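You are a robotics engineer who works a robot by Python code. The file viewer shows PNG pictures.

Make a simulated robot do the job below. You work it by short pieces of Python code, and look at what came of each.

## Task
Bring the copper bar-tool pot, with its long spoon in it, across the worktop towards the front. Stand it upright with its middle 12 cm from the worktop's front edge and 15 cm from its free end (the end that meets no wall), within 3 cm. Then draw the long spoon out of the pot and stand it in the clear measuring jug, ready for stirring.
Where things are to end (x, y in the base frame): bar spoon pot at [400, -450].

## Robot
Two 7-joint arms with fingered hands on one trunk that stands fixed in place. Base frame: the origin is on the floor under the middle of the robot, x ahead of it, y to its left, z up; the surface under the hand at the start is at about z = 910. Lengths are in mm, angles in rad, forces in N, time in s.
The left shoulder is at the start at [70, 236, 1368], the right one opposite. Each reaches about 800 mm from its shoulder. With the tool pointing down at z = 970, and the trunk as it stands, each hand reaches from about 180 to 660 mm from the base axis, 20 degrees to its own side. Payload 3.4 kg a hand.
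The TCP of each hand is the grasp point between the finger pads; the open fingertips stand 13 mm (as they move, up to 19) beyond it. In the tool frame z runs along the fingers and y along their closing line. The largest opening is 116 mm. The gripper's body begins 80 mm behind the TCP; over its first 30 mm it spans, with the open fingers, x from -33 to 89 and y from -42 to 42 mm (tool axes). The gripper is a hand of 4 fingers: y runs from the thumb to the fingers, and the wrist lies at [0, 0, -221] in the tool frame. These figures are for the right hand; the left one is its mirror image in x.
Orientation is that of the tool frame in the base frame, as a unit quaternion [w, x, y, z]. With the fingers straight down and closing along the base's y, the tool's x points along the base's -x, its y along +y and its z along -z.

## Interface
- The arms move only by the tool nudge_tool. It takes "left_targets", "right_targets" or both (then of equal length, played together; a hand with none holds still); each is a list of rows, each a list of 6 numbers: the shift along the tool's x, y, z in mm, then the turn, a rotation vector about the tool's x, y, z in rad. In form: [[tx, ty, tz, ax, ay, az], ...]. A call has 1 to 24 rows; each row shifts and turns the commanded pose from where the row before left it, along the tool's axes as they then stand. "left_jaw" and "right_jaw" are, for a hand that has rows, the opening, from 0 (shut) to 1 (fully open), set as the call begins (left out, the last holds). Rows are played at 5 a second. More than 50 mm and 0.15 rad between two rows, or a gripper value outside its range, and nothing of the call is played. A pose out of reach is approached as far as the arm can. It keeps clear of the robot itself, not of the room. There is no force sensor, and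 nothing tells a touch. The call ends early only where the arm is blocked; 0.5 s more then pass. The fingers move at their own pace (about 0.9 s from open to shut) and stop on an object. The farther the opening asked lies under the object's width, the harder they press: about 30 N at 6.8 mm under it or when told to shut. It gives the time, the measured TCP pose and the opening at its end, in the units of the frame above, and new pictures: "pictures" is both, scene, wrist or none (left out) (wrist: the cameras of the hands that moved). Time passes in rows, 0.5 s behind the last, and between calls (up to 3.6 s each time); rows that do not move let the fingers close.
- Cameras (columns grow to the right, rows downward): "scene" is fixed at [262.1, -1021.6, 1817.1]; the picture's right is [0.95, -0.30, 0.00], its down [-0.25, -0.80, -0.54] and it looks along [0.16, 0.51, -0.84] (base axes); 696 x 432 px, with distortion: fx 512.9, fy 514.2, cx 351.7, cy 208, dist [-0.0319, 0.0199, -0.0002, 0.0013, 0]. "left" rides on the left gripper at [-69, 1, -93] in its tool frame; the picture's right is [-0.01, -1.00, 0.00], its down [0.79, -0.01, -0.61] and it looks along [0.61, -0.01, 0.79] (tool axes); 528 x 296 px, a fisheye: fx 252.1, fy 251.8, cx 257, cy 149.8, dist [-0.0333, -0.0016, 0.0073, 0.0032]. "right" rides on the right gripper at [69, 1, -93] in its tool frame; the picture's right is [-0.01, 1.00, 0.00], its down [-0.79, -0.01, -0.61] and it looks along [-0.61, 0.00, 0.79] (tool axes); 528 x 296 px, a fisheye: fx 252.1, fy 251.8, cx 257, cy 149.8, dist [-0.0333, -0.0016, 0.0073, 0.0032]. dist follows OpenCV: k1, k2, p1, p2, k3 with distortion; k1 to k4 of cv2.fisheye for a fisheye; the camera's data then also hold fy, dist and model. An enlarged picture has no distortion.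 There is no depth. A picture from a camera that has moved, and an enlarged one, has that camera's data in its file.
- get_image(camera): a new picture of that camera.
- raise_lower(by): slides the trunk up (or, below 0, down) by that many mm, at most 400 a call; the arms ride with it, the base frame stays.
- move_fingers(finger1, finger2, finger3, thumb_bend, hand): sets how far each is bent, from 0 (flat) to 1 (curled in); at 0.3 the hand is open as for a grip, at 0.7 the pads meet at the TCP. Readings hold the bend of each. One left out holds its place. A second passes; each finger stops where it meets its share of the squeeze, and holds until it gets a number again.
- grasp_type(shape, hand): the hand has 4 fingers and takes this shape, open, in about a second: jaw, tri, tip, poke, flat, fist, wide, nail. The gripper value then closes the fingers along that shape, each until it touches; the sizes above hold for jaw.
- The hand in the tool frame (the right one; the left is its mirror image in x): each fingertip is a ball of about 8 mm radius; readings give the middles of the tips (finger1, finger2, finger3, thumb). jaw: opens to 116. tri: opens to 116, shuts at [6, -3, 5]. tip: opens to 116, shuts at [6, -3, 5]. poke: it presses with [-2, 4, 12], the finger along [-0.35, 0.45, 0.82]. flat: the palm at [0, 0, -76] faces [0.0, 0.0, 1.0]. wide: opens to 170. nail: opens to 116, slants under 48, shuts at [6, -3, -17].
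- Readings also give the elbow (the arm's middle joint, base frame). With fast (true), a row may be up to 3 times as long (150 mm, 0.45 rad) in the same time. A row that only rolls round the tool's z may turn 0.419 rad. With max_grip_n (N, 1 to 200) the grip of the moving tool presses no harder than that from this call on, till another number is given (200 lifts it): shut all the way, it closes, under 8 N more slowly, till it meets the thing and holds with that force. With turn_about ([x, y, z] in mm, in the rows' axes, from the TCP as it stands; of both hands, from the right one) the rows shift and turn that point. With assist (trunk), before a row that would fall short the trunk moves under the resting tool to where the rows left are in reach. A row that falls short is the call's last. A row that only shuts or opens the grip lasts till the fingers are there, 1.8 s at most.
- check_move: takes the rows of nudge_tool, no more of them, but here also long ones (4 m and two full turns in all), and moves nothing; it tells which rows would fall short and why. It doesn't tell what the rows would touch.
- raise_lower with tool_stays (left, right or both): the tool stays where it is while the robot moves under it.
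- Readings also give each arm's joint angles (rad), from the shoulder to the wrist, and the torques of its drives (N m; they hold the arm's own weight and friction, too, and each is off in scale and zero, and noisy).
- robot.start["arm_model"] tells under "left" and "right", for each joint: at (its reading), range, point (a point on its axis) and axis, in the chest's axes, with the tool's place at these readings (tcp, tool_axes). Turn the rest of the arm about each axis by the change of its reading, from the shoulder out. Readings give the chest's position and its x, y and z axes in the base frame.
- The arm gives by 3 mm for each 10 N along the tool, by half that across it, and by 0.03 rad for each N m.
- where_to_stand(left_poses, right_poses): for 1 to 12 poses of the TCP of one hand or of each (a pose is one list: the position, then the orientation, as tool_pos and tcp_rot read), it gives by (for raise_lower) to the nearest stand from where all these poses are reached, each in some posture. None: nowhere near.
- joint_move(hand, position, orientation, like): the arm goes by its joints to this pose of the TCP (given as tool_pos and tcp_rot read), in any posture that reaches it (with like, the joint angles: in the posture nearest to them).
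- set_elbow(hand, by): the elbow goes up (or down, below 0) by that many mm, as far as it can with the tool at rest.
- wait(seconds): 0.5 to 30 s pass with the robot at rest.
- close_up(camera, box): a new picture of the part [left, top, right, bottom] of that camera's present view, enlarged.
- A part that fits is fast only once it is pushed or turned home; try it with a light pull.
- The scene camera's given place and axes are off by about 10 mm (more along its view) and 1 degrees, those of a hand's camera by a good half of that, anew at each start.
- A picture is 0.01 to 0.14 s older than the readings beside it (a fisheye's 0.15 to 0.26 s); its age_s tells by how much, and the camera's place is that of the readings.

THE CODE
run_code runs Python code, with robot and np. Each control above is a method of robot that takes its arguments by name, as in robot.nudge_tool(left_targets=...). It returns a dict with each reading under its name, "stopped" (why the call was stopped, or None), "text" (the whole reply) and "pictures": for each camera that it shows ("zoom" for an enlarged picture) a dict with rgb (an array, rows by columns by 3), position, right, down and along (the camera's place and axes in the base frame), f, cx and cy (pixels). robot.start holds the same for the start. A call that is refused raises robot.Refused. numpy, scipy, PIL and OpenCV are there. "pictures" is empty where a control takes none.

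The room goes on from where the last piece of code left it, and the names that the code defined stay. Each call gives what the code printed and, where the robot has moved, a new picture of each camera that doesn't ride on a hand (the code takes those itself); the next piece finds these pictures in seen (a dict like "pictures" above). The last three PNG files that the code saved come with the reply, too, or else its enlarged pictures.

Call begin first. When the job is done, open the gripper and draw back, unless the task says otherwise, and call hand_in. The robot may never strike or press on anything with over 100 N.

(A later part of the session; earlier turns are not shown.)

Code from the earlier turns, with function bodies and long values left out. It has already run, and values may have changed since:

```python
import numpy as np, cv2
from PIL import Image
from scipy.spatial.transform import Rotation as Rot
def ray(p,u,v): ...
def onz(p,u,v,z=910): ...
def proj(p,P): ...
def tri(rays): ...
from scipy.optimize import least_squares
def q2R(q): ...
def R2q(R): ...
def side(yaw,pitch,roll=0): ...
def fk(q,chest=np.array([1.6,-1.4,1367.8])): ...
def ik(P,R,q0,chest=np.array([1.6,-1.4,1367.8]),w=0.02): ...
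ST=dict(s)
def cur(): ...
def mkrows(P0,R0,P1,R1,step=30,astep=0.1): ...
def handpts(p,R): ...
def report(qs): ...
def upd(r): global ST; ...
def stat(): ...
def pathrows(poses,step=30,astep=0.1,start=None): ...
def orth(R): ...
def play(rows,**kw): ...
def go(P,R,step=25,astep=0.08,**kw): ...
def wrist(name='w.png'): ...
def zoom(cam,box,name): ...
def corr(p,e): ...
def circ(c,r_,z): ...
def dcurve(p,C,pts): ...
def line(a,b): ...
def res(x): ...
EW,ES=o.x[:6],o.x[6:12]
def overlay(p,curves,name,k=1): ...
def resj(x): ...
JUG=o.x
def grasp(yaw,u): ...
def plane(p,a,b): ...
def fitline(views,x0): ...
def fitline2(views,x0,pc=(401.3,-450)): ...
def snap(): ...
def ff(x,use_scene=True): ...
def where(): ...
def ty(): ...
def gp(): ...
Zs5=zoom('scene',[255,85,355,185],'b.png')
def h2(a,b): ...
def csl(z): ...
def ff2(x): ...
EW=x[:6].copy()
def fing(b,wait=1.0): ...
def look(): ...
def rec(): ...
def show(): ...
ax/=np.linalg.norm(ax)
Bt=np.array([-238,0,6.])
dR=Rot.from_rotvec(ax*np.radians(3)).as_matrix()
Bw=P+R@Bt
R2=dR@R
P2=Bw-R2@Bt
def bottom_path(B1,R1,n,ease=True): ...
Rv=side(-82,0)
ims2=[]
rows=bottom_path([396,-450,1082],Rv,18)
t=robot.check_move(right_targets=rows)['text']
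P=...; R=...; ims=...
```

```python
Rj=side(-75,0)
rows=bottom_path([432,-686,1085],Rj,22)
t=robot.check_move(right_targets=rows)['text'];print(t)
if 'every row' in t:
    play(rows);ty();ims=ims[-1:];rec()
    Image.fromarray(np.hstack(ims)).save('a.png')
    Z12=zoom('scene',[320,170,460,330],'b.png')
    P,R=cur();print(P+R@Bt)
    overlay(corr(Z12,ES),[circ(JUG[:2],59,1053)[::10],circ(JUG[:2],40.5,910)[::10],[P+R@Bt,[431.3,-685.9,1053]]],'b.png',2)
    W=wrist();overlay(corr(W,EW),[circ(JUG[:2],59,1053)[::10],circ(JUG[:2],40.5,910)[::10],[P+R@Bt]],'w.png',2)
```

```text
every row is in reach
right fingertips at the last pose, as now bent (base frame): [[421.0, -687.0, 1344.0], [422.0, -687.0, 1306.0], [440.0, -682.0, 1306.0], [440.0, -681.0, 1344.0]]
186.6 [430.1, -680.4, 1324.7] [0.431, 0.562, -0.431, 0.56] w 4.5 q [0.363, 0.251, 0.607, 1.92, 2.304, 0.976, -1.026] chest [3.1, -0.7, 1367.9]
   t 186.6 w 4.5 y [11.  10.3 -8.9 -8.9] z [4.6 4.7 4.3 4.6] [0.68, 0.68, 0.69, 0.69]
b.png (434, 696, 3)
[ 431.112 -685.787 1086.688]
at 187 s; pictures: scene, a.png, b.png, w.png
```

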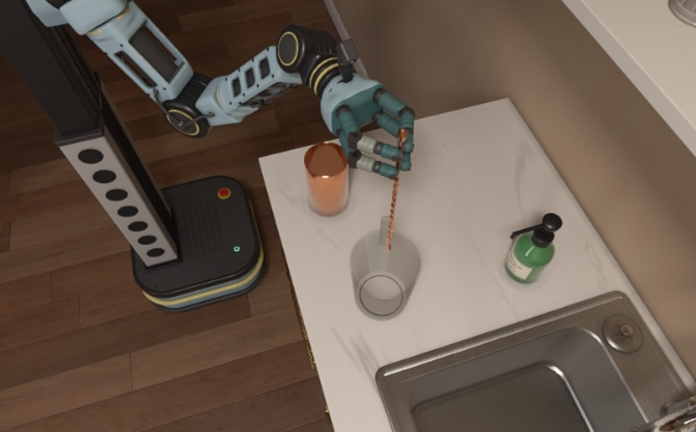

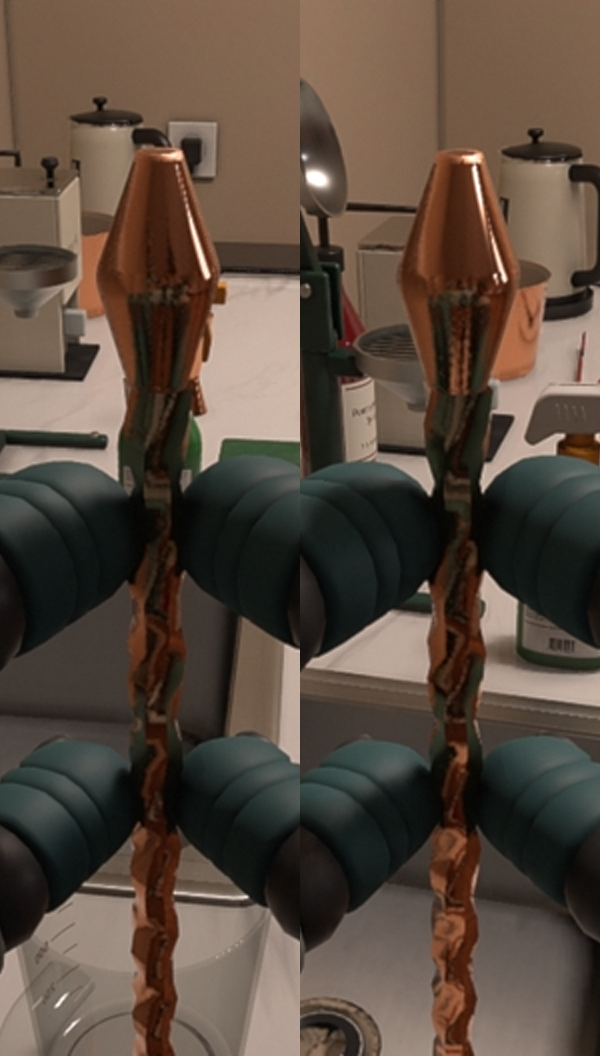

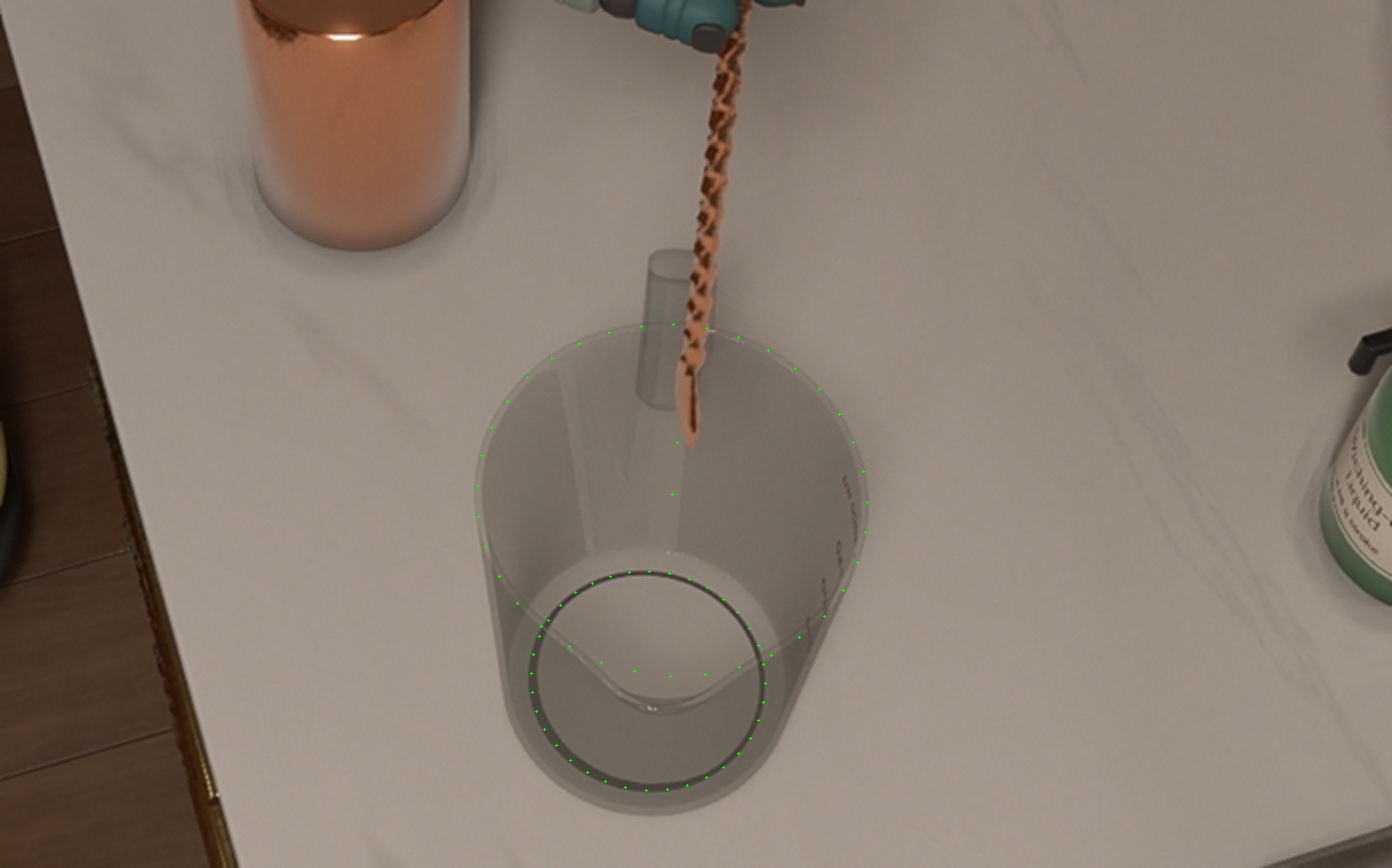

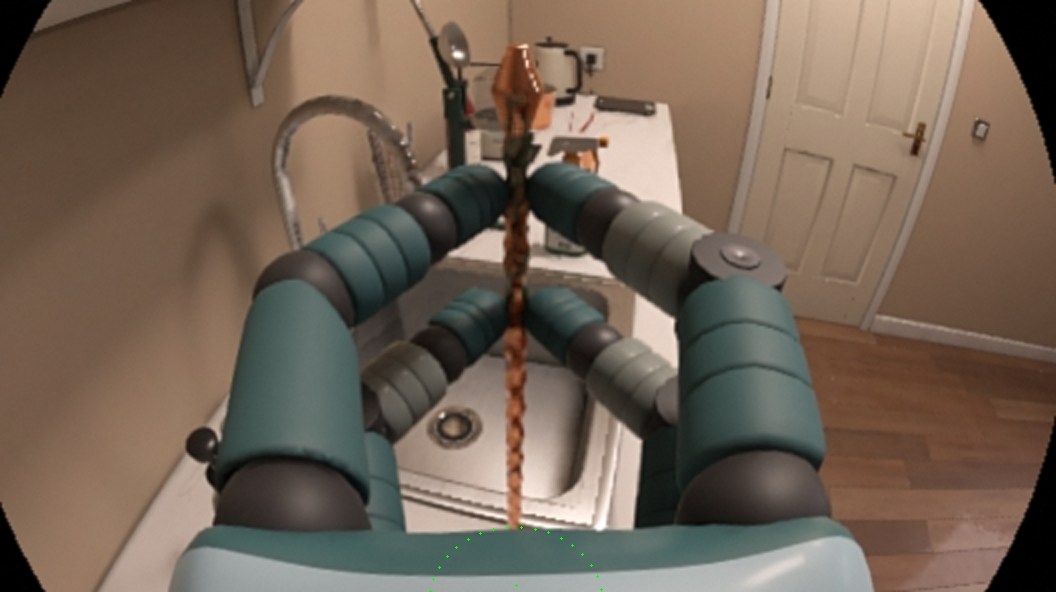

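```python
Bt=np.array([-238,-4,6.])
def lean(th,ph=190):
    t,p=np.radians([th,ph]);return np.array([np.sin(t)*np.cos(p),np.sin(t)*np.sin(p),np.cos(t)])
play(bottom_path([438,-685,1000],grasp(-75,lean(6)),11))
rows=bottom_path([461,-681,924],grasp(-75,lean(29)),20)
t=robot.check_move(right_targets=rows)['text'];print(t)
def jl():
    global Z12
    Z12=zoom('scene',[300,205,440,330],'b.png')
    P,R=cur();print('bottom',P+R@Bt)
    Image.fromarray(cv2.resize(Z12['rgb'],None,fx=2,fy=2,interpolation=cv2.INTER_CUBIC)).save('b.png')
if 'every row' in t and not ST['stopped']:
    play(rows);ty();ims=ims[-1:];rec()
    Image.fromarray(np.hstack(ims)).save('a.png');jl();W=wrist()
```

```text
189.2 [409.4, -683.3, 1237.9] [0.403, 0.535, -0.456, 0.586] w 4.5 q [0.187, 0.115, 0.702, 1.885, 2.173, 0.756, -0.703] chest [2.9, -0.6, 1367.9]
every row is in reach
right fingertips at the last pose, as now bent (base frame): [[325.0, -706.0, 1140.0], [344.0, -703.0, 1107.0], [360.0, -699.0, 1117.0], [341.0, -701.0, 1150.0]]
193.7 [342.4, -696.3, 1128.2] [0.289, 0.42, -0.552, 0.66] w 4.5 q [0.087, -0.094, 0.944, 1.772, 1.772, 0.389, 0.143] chest [2.6, -0.4, 1367.9]
   t 193.7 w 4.5 y [11.  10.3 -8.9 -8.9] z [4.6 4.7 4.3 4.6] [0.68, 0.68, 0.69, 0.69]
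b.png (434, 696, 3)
bottom [ 461.497 -681.673  922.535]
at 194 s; pictures: scene, a.png, b.png, w.png
```

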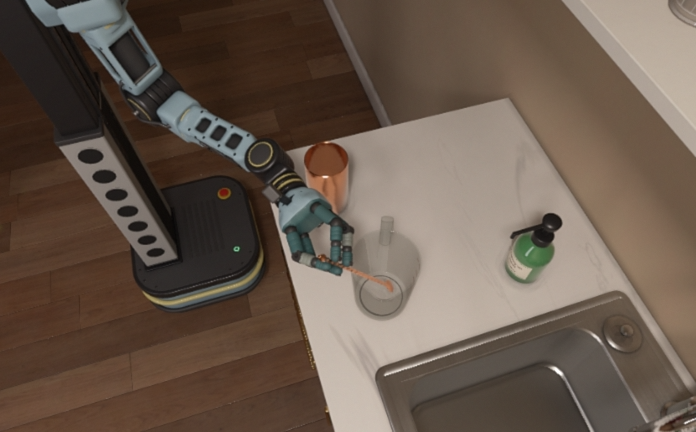

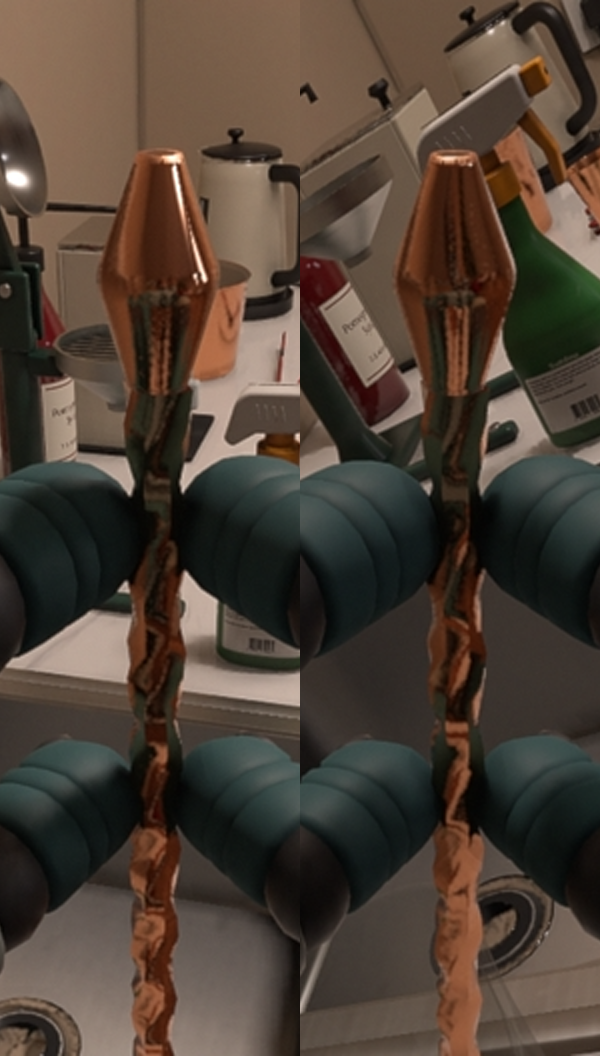

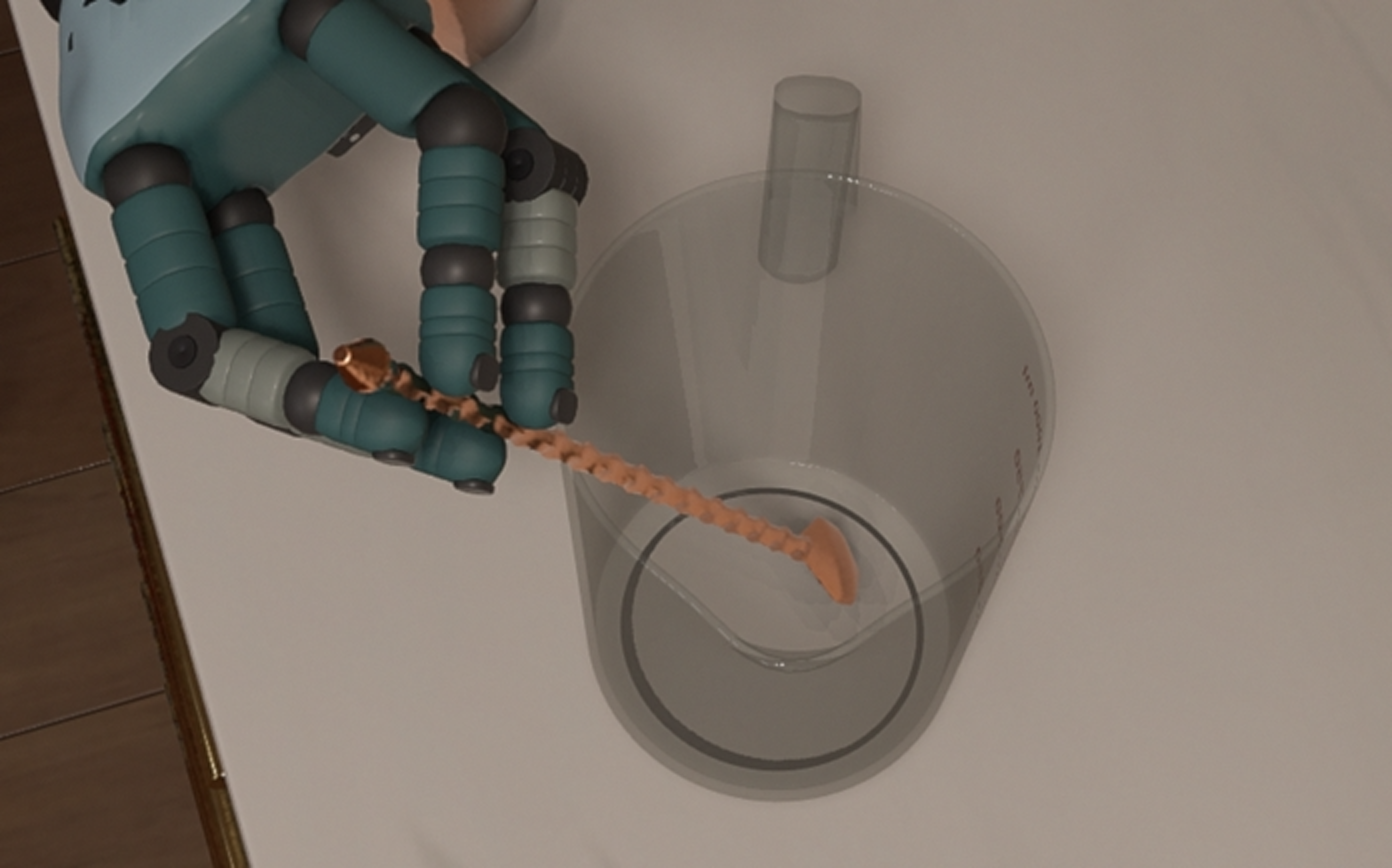

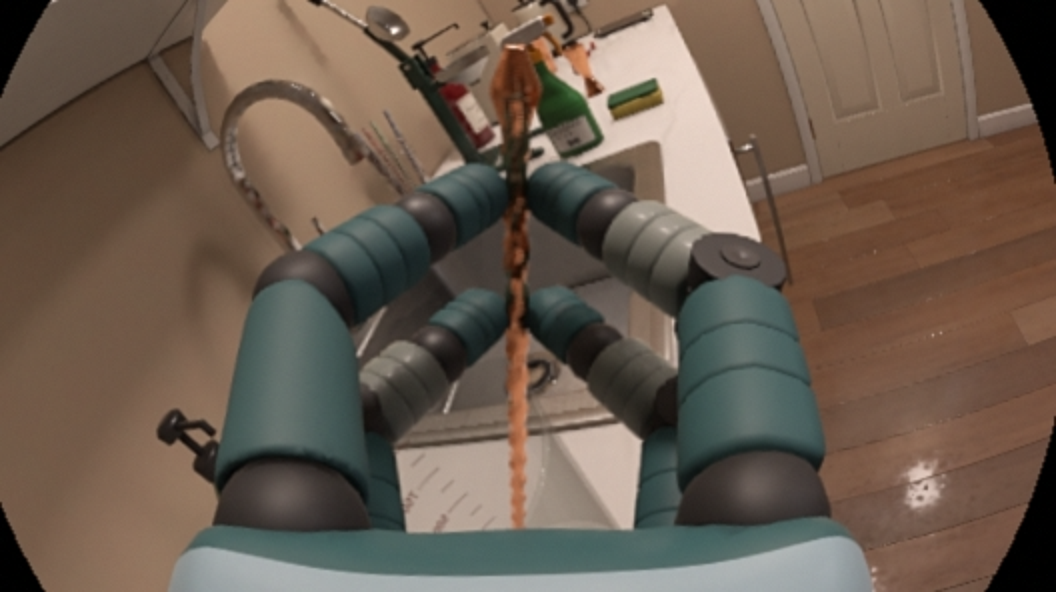

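```python
print(onz(corr(Z12,ES),*h2(855,575),z=922))
def knob():
    im=robot.close_up(camera='right',box=[205,0,305,215])['pictures']['zoom']['rgb']
    im=cv2.resize(im,None,fx=2,fy=2,interpolation=cv2.INTER_CUBIC)[:,388:688];ims.append(im);return im
ims=ims[-1:]
for B_,th_ in(([463,-681,918.5],30.7),([463.5,-681,915.5],31.5)):
    play(bottom_path(B_,grasp(-75,lean(th_)),4));ty();knob()
    P,R=cur();b=P+R@Bt;c=P+R@[0,0,6];cr=b+(c-b)*(1053-b[2])/(c[2]-b[2]);print('bottom',b,'rim radius',np.linalg.norm(cr[:2]-JUG[:2]))
Image.fromarray(np.hstack(ims)).save('a.png');jl()
```

```text
[ 454.734 -683.468  922.   ]
194.8 [338.4, -697.2, 1121.4] [0.281, 0.414, -0.555, 0.664] w 4.5 q [0.079, -0.098, 0.953, 1.758, 1.724, 0.377, 0.22] chest [2.6, -0.3, 1367.9]
   t 194.8 w 4.5 y [11.  10.3 -8.9 -8.9] z [4.6 4.7 4.3 4.6] [0.68, 0.68, 0.69, 0.69]
bottom [ 461.906 -681.549  918.428] rim radius 51.20579243310435
195.9 [337.2, -699.0, 1116.4] [0.274, 0.407, -0.56, 0.667] w 4.5 q [0.073, -0.098, 0.956, 1.742, 1.682, 0.37, 0.293] chest [2.6, -0.3, 1367.9]
   t 195.9 w 4.5 y [11.  10.3 -9.5 -8.9] z [4.6 4.7 4.4 4.6] [0.68, 0.68, 0.69, 0.69]
bottom [ 465.23  -682.423  916.326] rim radius 53.778530294998234
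b.png (434, 696, 3)
bottom [ 465.23  -682.423  916.326]
at 196 s; pictures: scene, a.png, b.png
```

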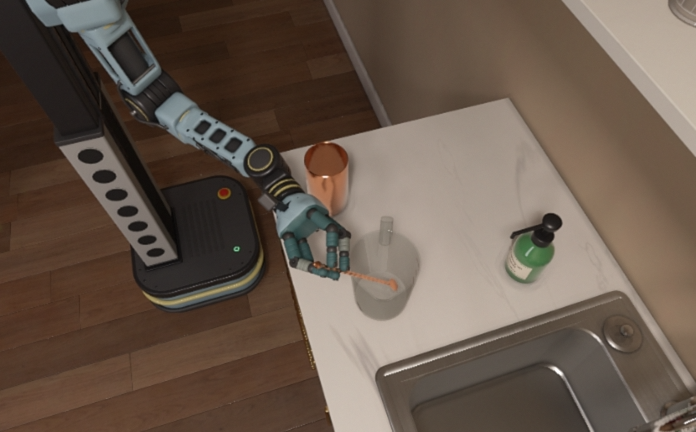

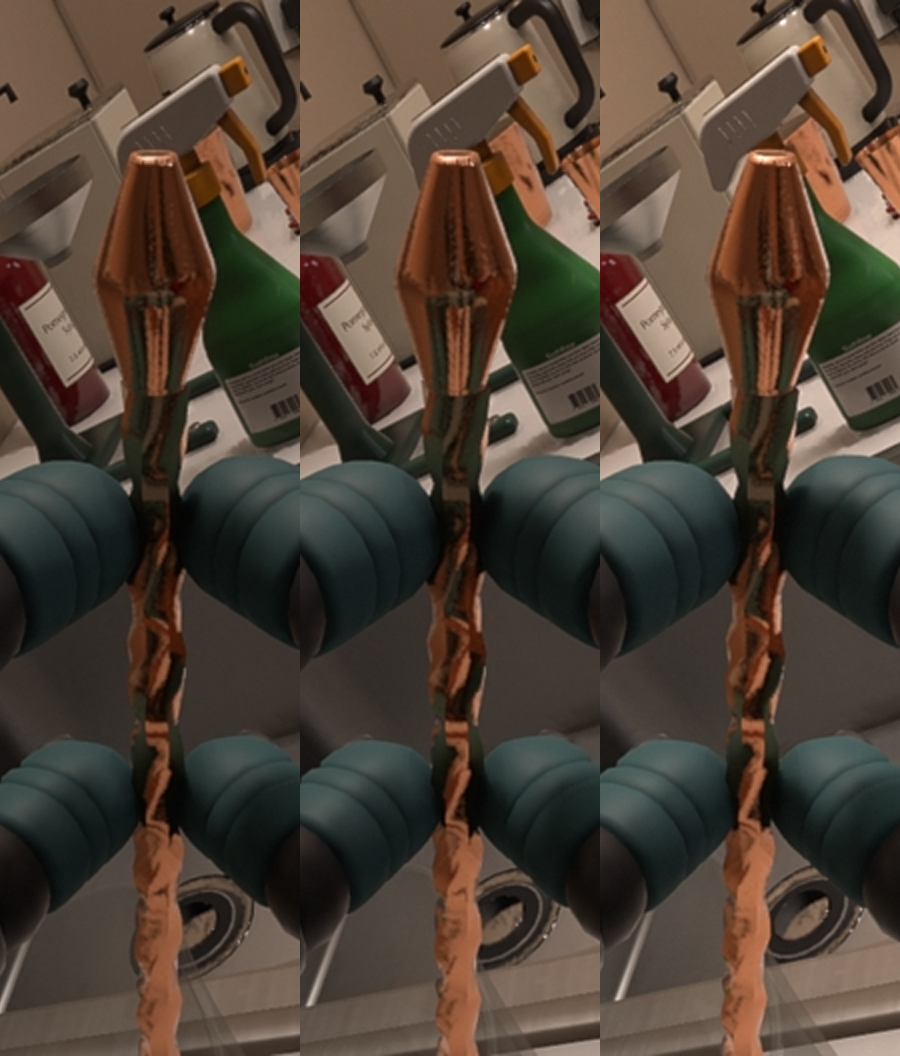

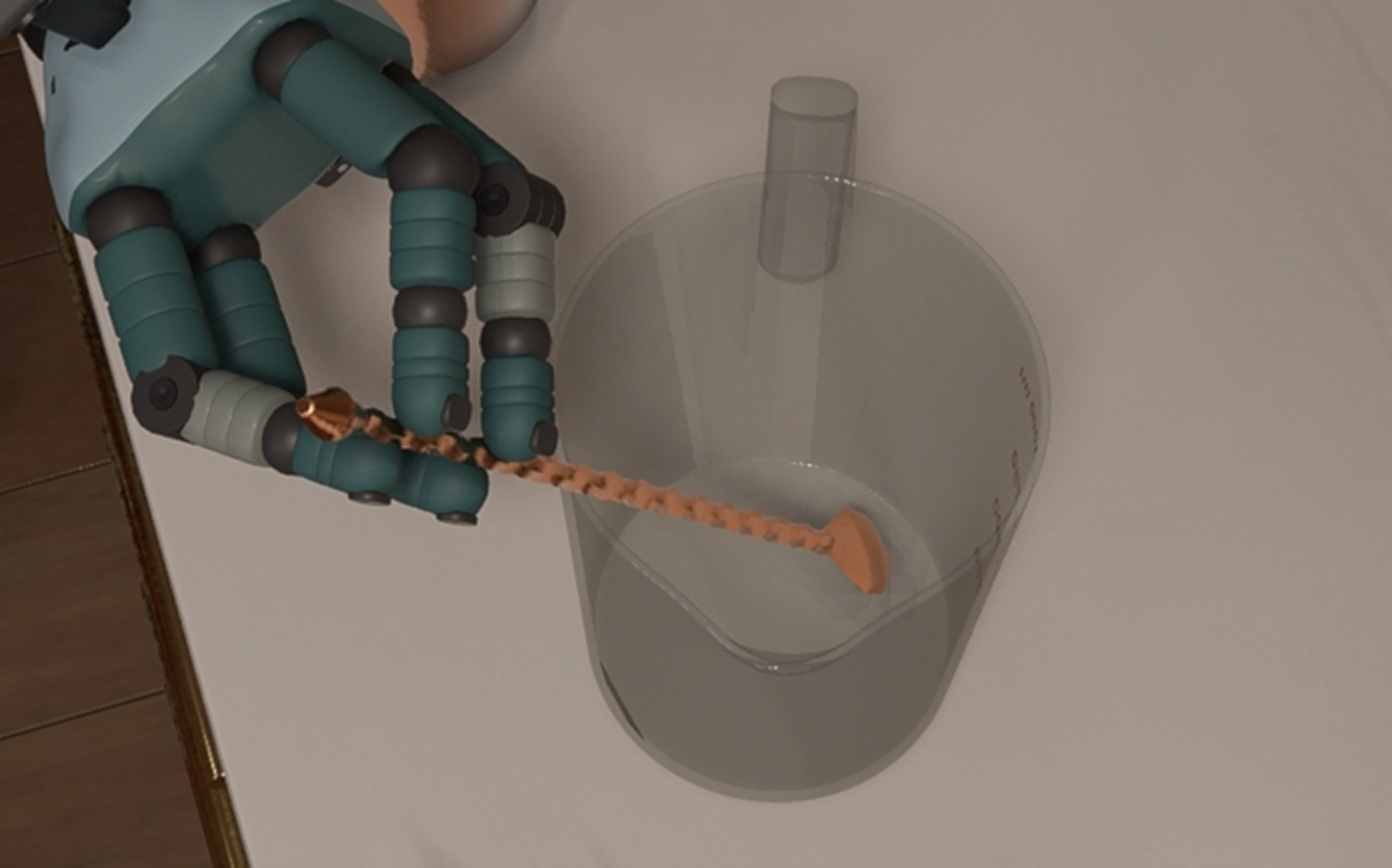

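```python
ims=ims[-2:]
play([[-1,-1.3,0,0,0,0]]*2);knob();ty()
Zq=robot.close_up(camera='scene',box=[340,225,430,325])['pictures']['zoom']['rgb']
play([[-1.5,0,0,0,0,0]]*2);knob();ty()
Zq2=robot.close_up(camera='scene',box=[340,225,430,325])['pictures']['zoom']['rgb']
Image.fromarray(np.hstack([Zq,Zq2])).save('w.png')
Image.fromarray(np.hstack(ims)).save('a.png');jl()
```

```text
196.7 [339.5, -696.7, 1115.8] [0.275, 0.407, -0.561, 0.667] w 4.5 q [0.079, -0.098, 0.951, 1.737, 1.67, 0.375, 0.3] chest [2.7, -0.3, 1367.9]
   t 196.7 w 4.5 y [11.  10.3 -9.5 -8.9] z [4.6 4.7 4.4 4.6] [0.68, 0.68, 0.69, 0.69]
197.5 [340.2, -696.4, 1113.1] [0.274, 0.407, -0.56, 0.667] w 4.5 q [0.077, -0.096, 0.948, 1.728, 1.649, 0.379, 0.323] chest [2.6, -0.3, 1367.9]
   t 197.5 w 4.5 y [11.  10.3 -9.5 -8.9] z [4.6 4.7 4.4 4.6] [0.68, 0.68, 0.69, 0.69]
b.png (434, 696, 3)
bottom [ 468.23  -679.823  913.026]
at 198 s; pictures: scene, w.png, a.png, b.png
```

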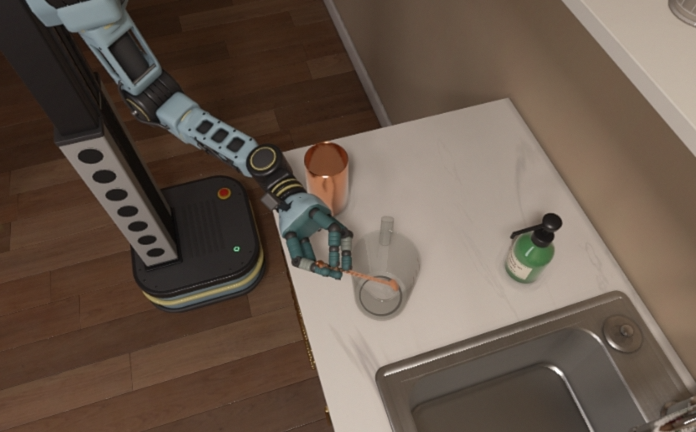

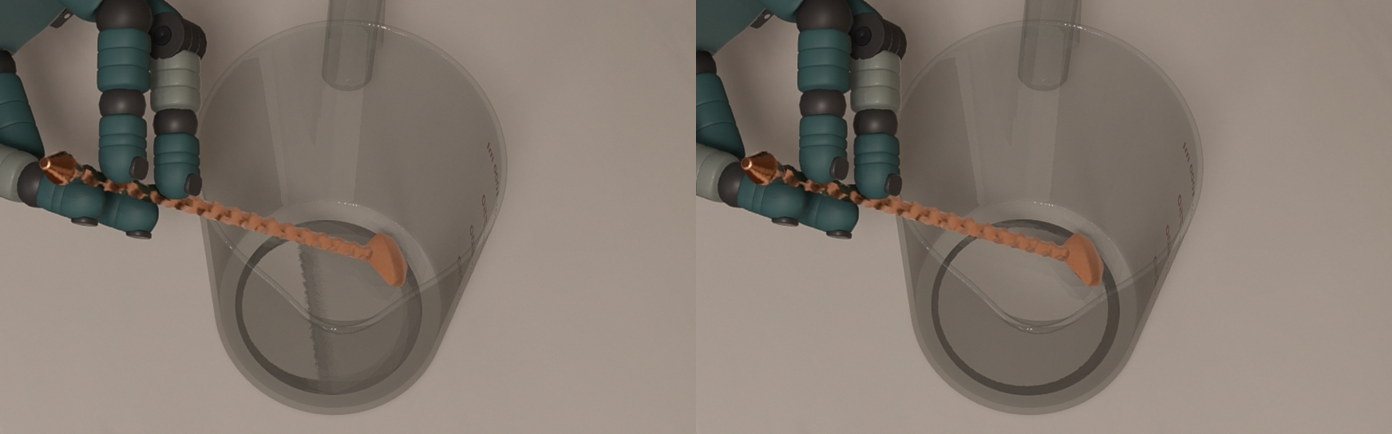

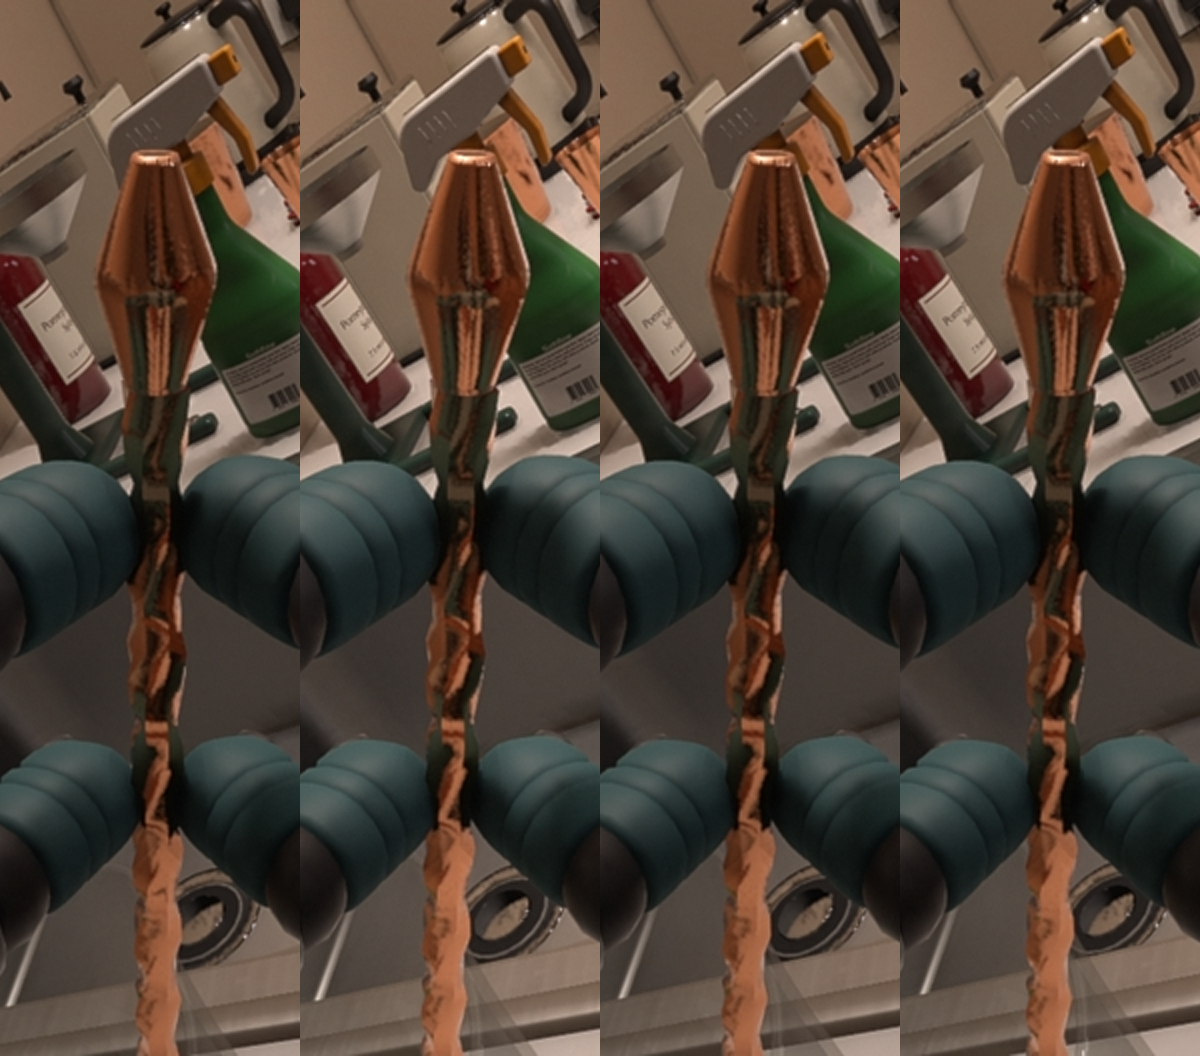

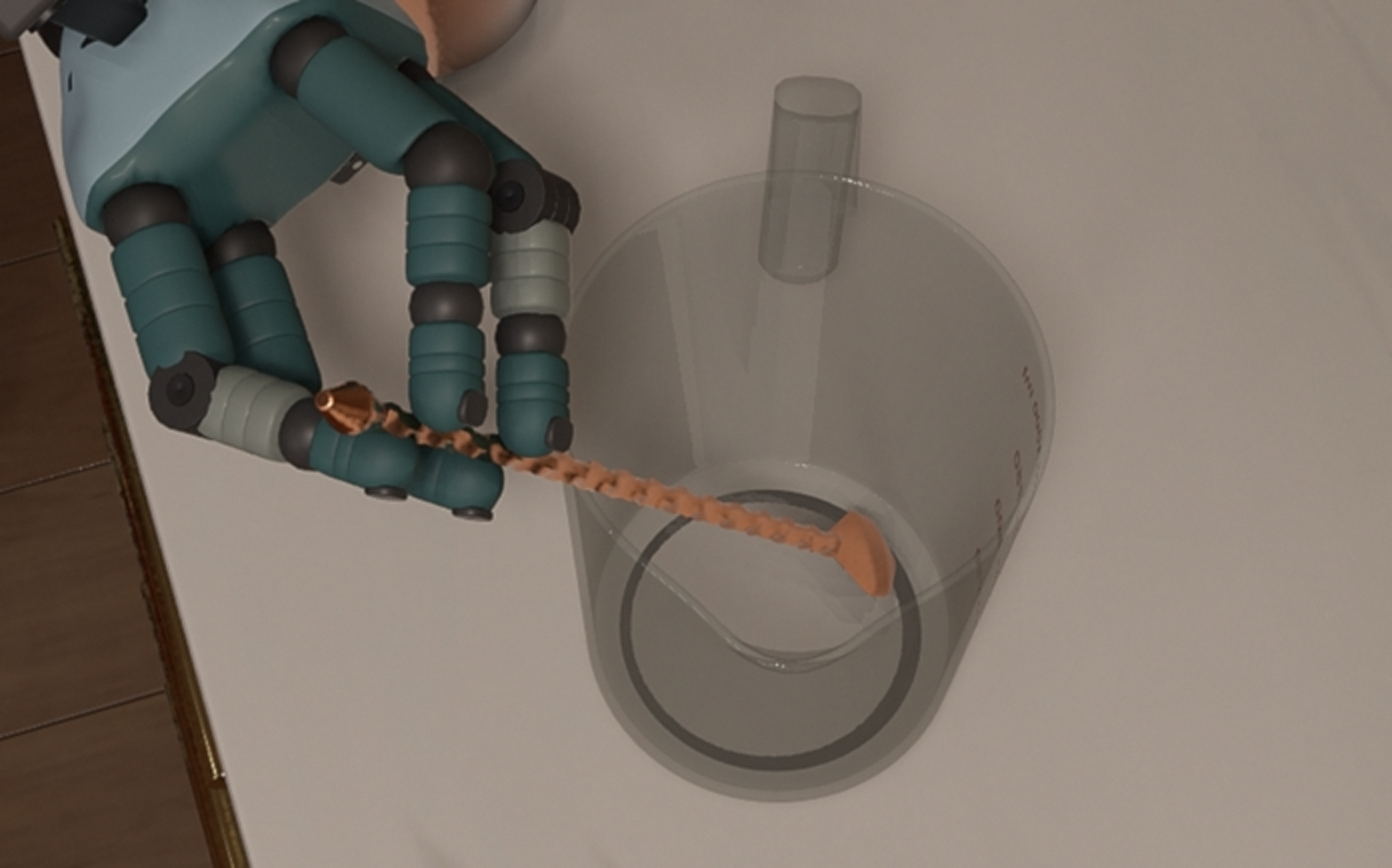

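```python
ims=ims[-1:]
fing(0.66,1.5);knob()
fing(0.58,2.0);knob()
Image.fromarray(np.hstack(ims)).save('a.png');jl()
```

```text
[0.66, 0.66, 0.66, 0.66]
   t 200.2 w 12.4 y [ 13.9  14.1 -13.1 -12.9] z [5.  6.2 5.5 3.8] [0.66, 0.66, 0.66, 0.66]
[0.58, 0.58, 0.58, 0.58]
   t 203.6 w 38.0 y [ 26.5  27.  -26.4 -26.3] z [4.9 4.7 3.5 5.1] [0.57, 0.57, 0.57, 0.57]
b.png (434, 696, 3)
bottom [ 467.842 -679.903  912.608]
at 204 s; pictures: scene, a.png, b.png
```

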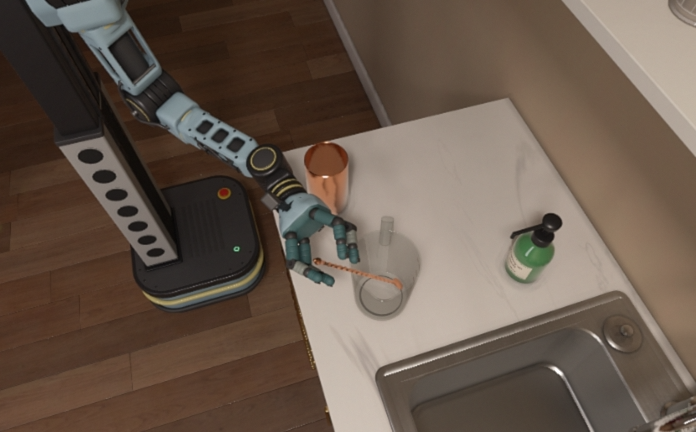

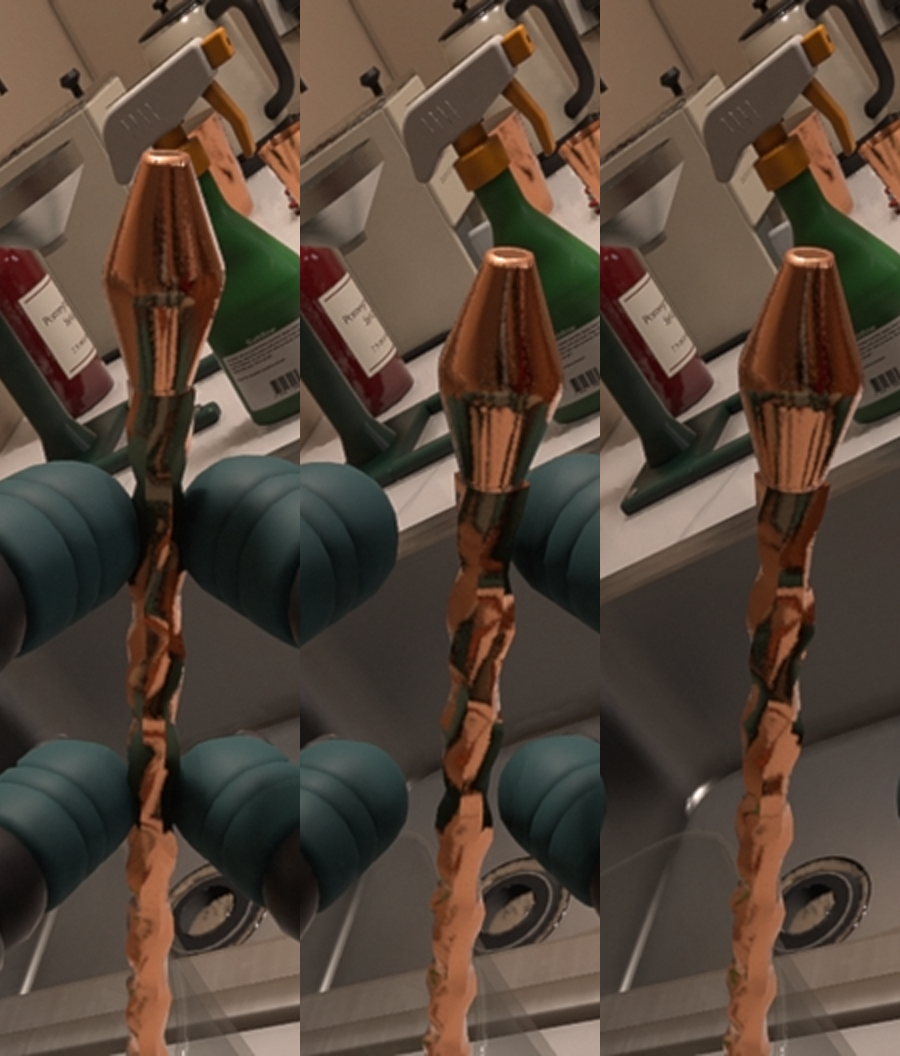

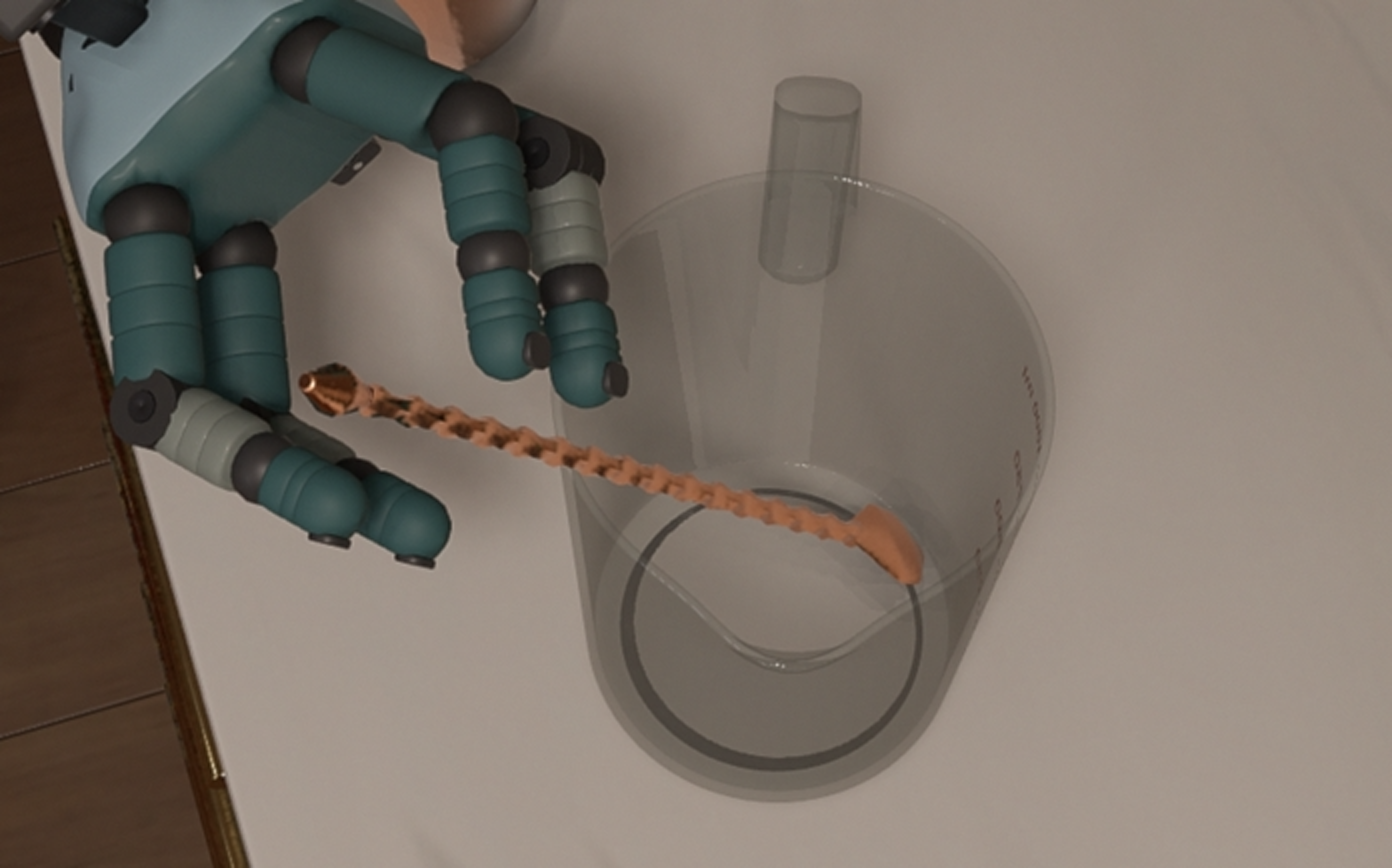

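```python
play([[1,0,-8,0,0,0]]*5)
P,R=cur()
rows=pathrows([(P+[0,20,60],R),(P+[20,60,170],grasp(-75,lean(15)))],15,0.06)
t=robot.check_move(right_targets=rows)['text'];print(t)
if 'every row' in t:
    play(rows)
    play([[0]*6]*2,right_jaw=1.0,max_grip_n=200)
    upd(robot.wait(seconds=3));stat()
    W=wrist();jl()
```

```text
205.1 [329.5, -658.5, 1117.2] [0.275, 0.408, -0.56, 0.667] w 38.0 q [0.017, -0.223, 0.918, 1.871, 1.63, 0.393, 0.309] chest [3.4, -1.3, 1366.8]
every row is in reach
right fingertips at the last pose, as now bent (base frame): [[320.0, -612.0, 1298.0], [329.0, -610.0, 1261.0], [379.0, -596.0, 1275.0], [369.0, -599.0, 1312.0]]
208.3 [346.3, -600.4, 1287.9] [0.36, 0.492, -0.497, 0.617] w 38.0 q [0.01, -0.033, 0.602, 2.347, 2.215, 0.96, -0.716] chest [3.6, -1.5, 1366.4]
209.5 [346.4, -600.4, 1287.7] [0.361, 0.493, -0.496, 0.617] w 115.2 q [0.009, -0.033, 0.602, 2.346, 2.213, 0.96, -0.716] chest [3.6, -1.5, 1366.4]
212.5 [346.4, -600.4, 1287.7] [0.361, 0.493, -0.496, 0.617] w 115.3 q [0.009, -0.033, 0.602, 2.346, 2.213, 0.96, -0.716] chest [3.6, -1.5, 1366.4]
b.png (434, 696, 3)
bottom [ 411.928 -594.846 1058.852]
at 213 s; pictures: scene, w.png, b.png
```

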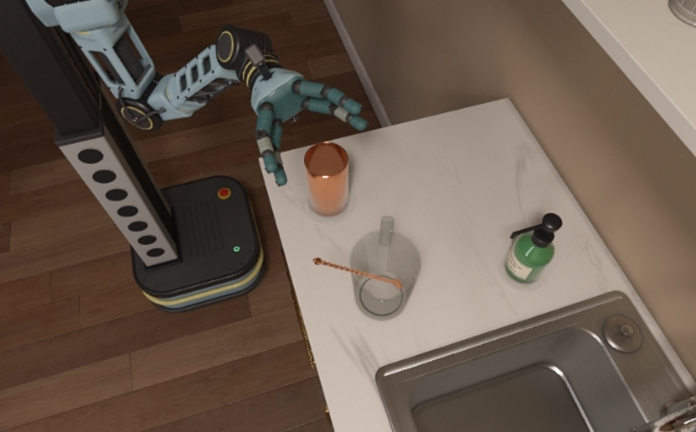

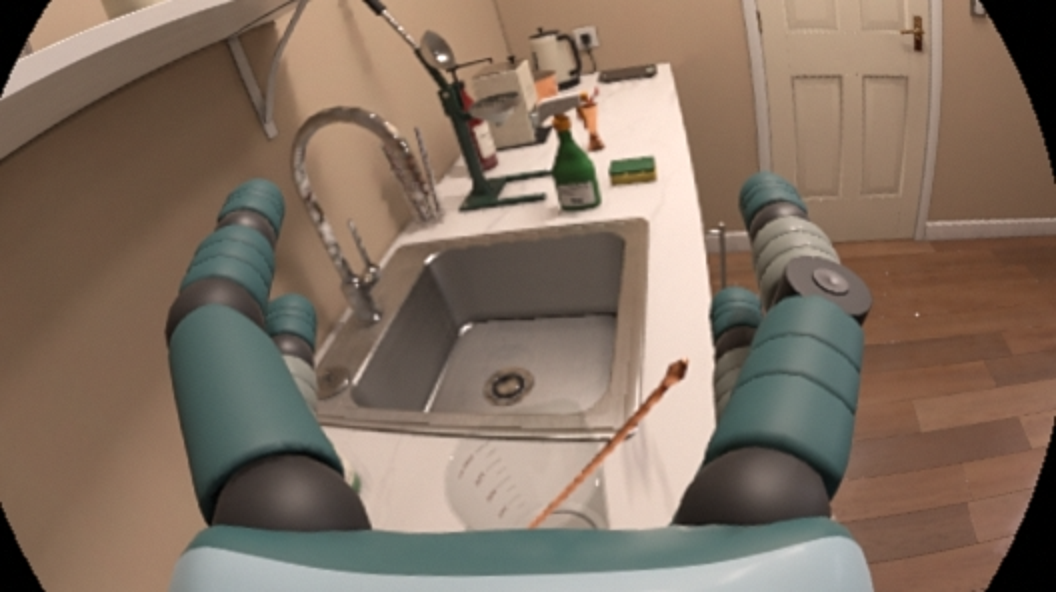

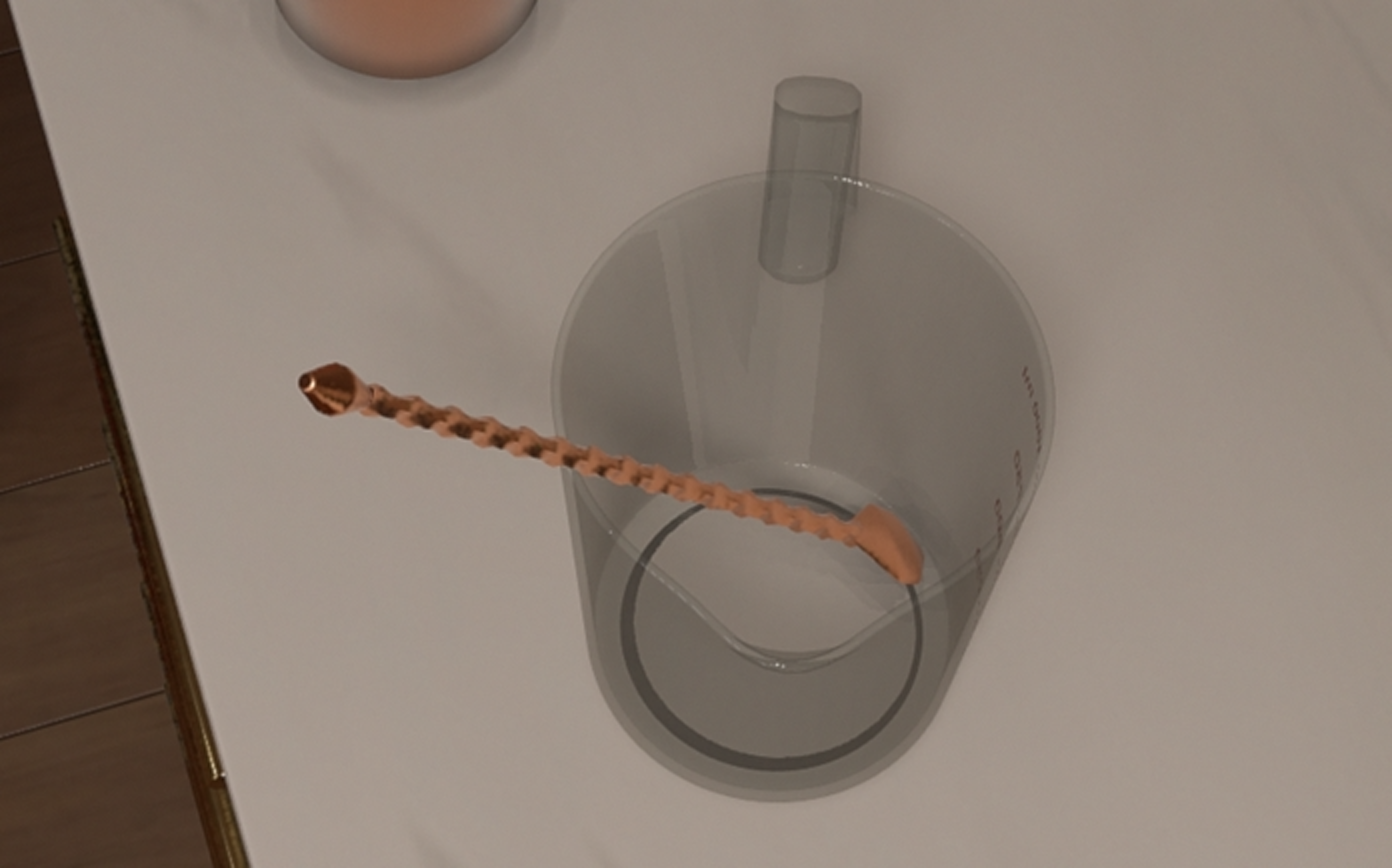

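```python
rows=pathrows([([390,-440,1320],side(-85,0))],20,0.06)
t=robot.check_move(right_targets=rows)['text'];print(t)
if 'every row' in t: play(rows)
upd(robot.wait(seconds=3))
Zf=zoom('scene',[240,120,440,330],'b.png');c=corr(Zf,ES)
Z_=corr(Zs5,ES)
o=least_squares(lambda x:dcurve(Z_,circ(x,41,1048.4),[h2(687,655),h2(1073,645),h2(880,494),h2(875,799)]),[396,-450]);print('pot',o.x,o.fun)
cn=onz(Z_,*h2(293,635));print('corner',cn,'from front',o.x[0]-cn[0],'from free end',cn[1]-o.x[1])
overlay(c,[circ(o.x,41,1048.4)[::10],circ(o.x,40.2,910)[::10],circ(JUG[:2],59,1053)[::10]],'b.png',2)
```

```text
every row is in reach
right fingertips at the last pose, as now bent (base frame): [[326.0, -450.0, 1338.0], [326.0, -450.0, 1300.0], [458.0, -437.0, 1301.0], [458.0, -437.0, 1339.0]]
215.5 [392.1, -438.8, 1320.3] [0.476, 0.522, -0.479, 0.521] w 115.3 q [0.202, -0.171, -0.002, 2.244, 1.506, 1.412, -0.873] chest [3.7, -0.8, 1366.8]
b.png (434, 696, 3)
pot [ 396.524 -450.826] [1.49  1.514 0.852 0.621]
corner [ 278.142 -299.044  910.   ] from front 118.38183053415003 from free end 151.78244424061165
at 219 s; pictures: scene, b.png
```

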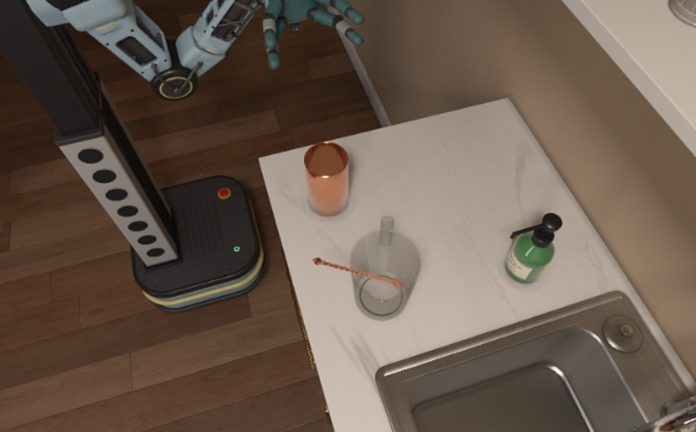

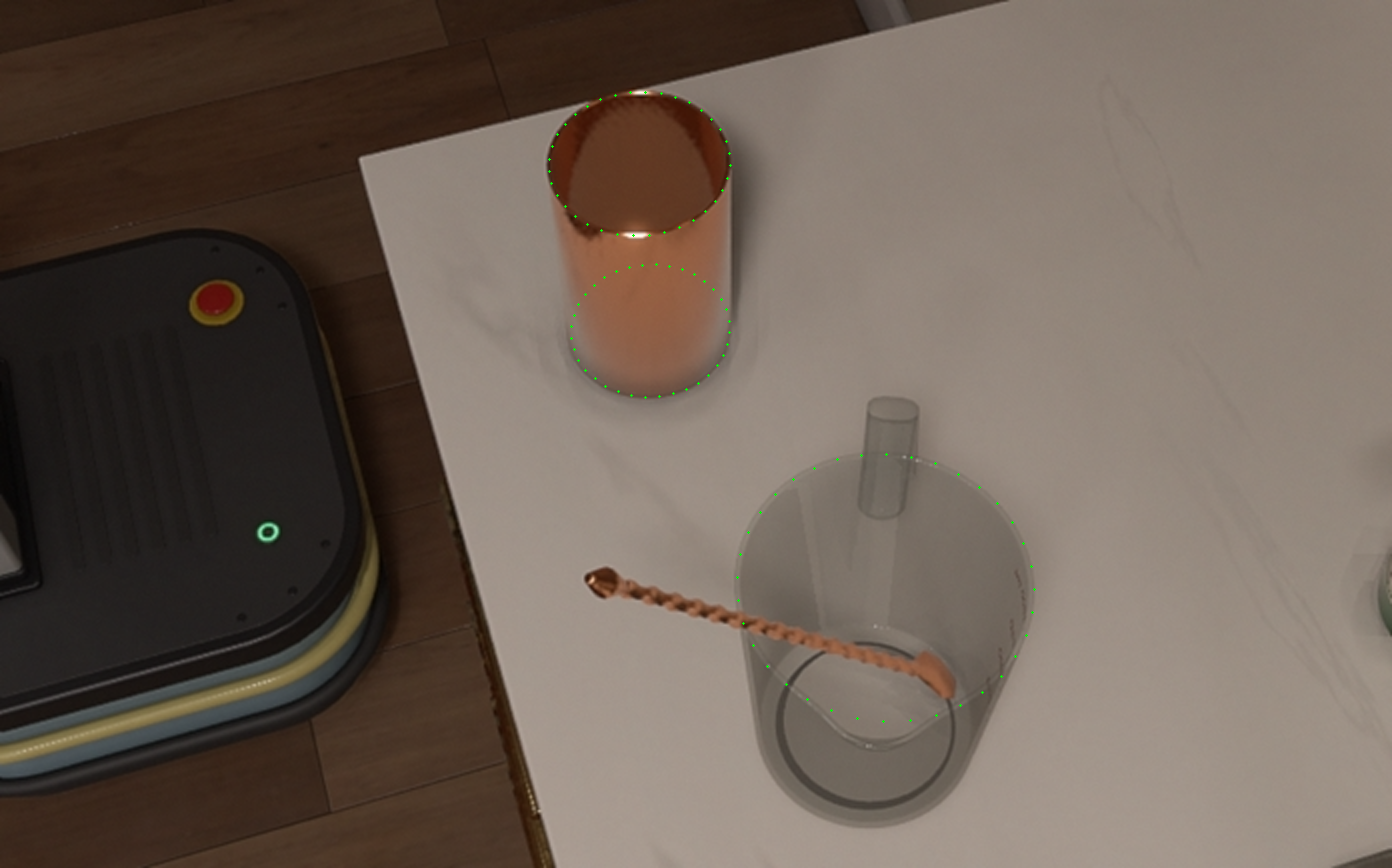

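Request:
hand_in()

```text
Handed in.
```

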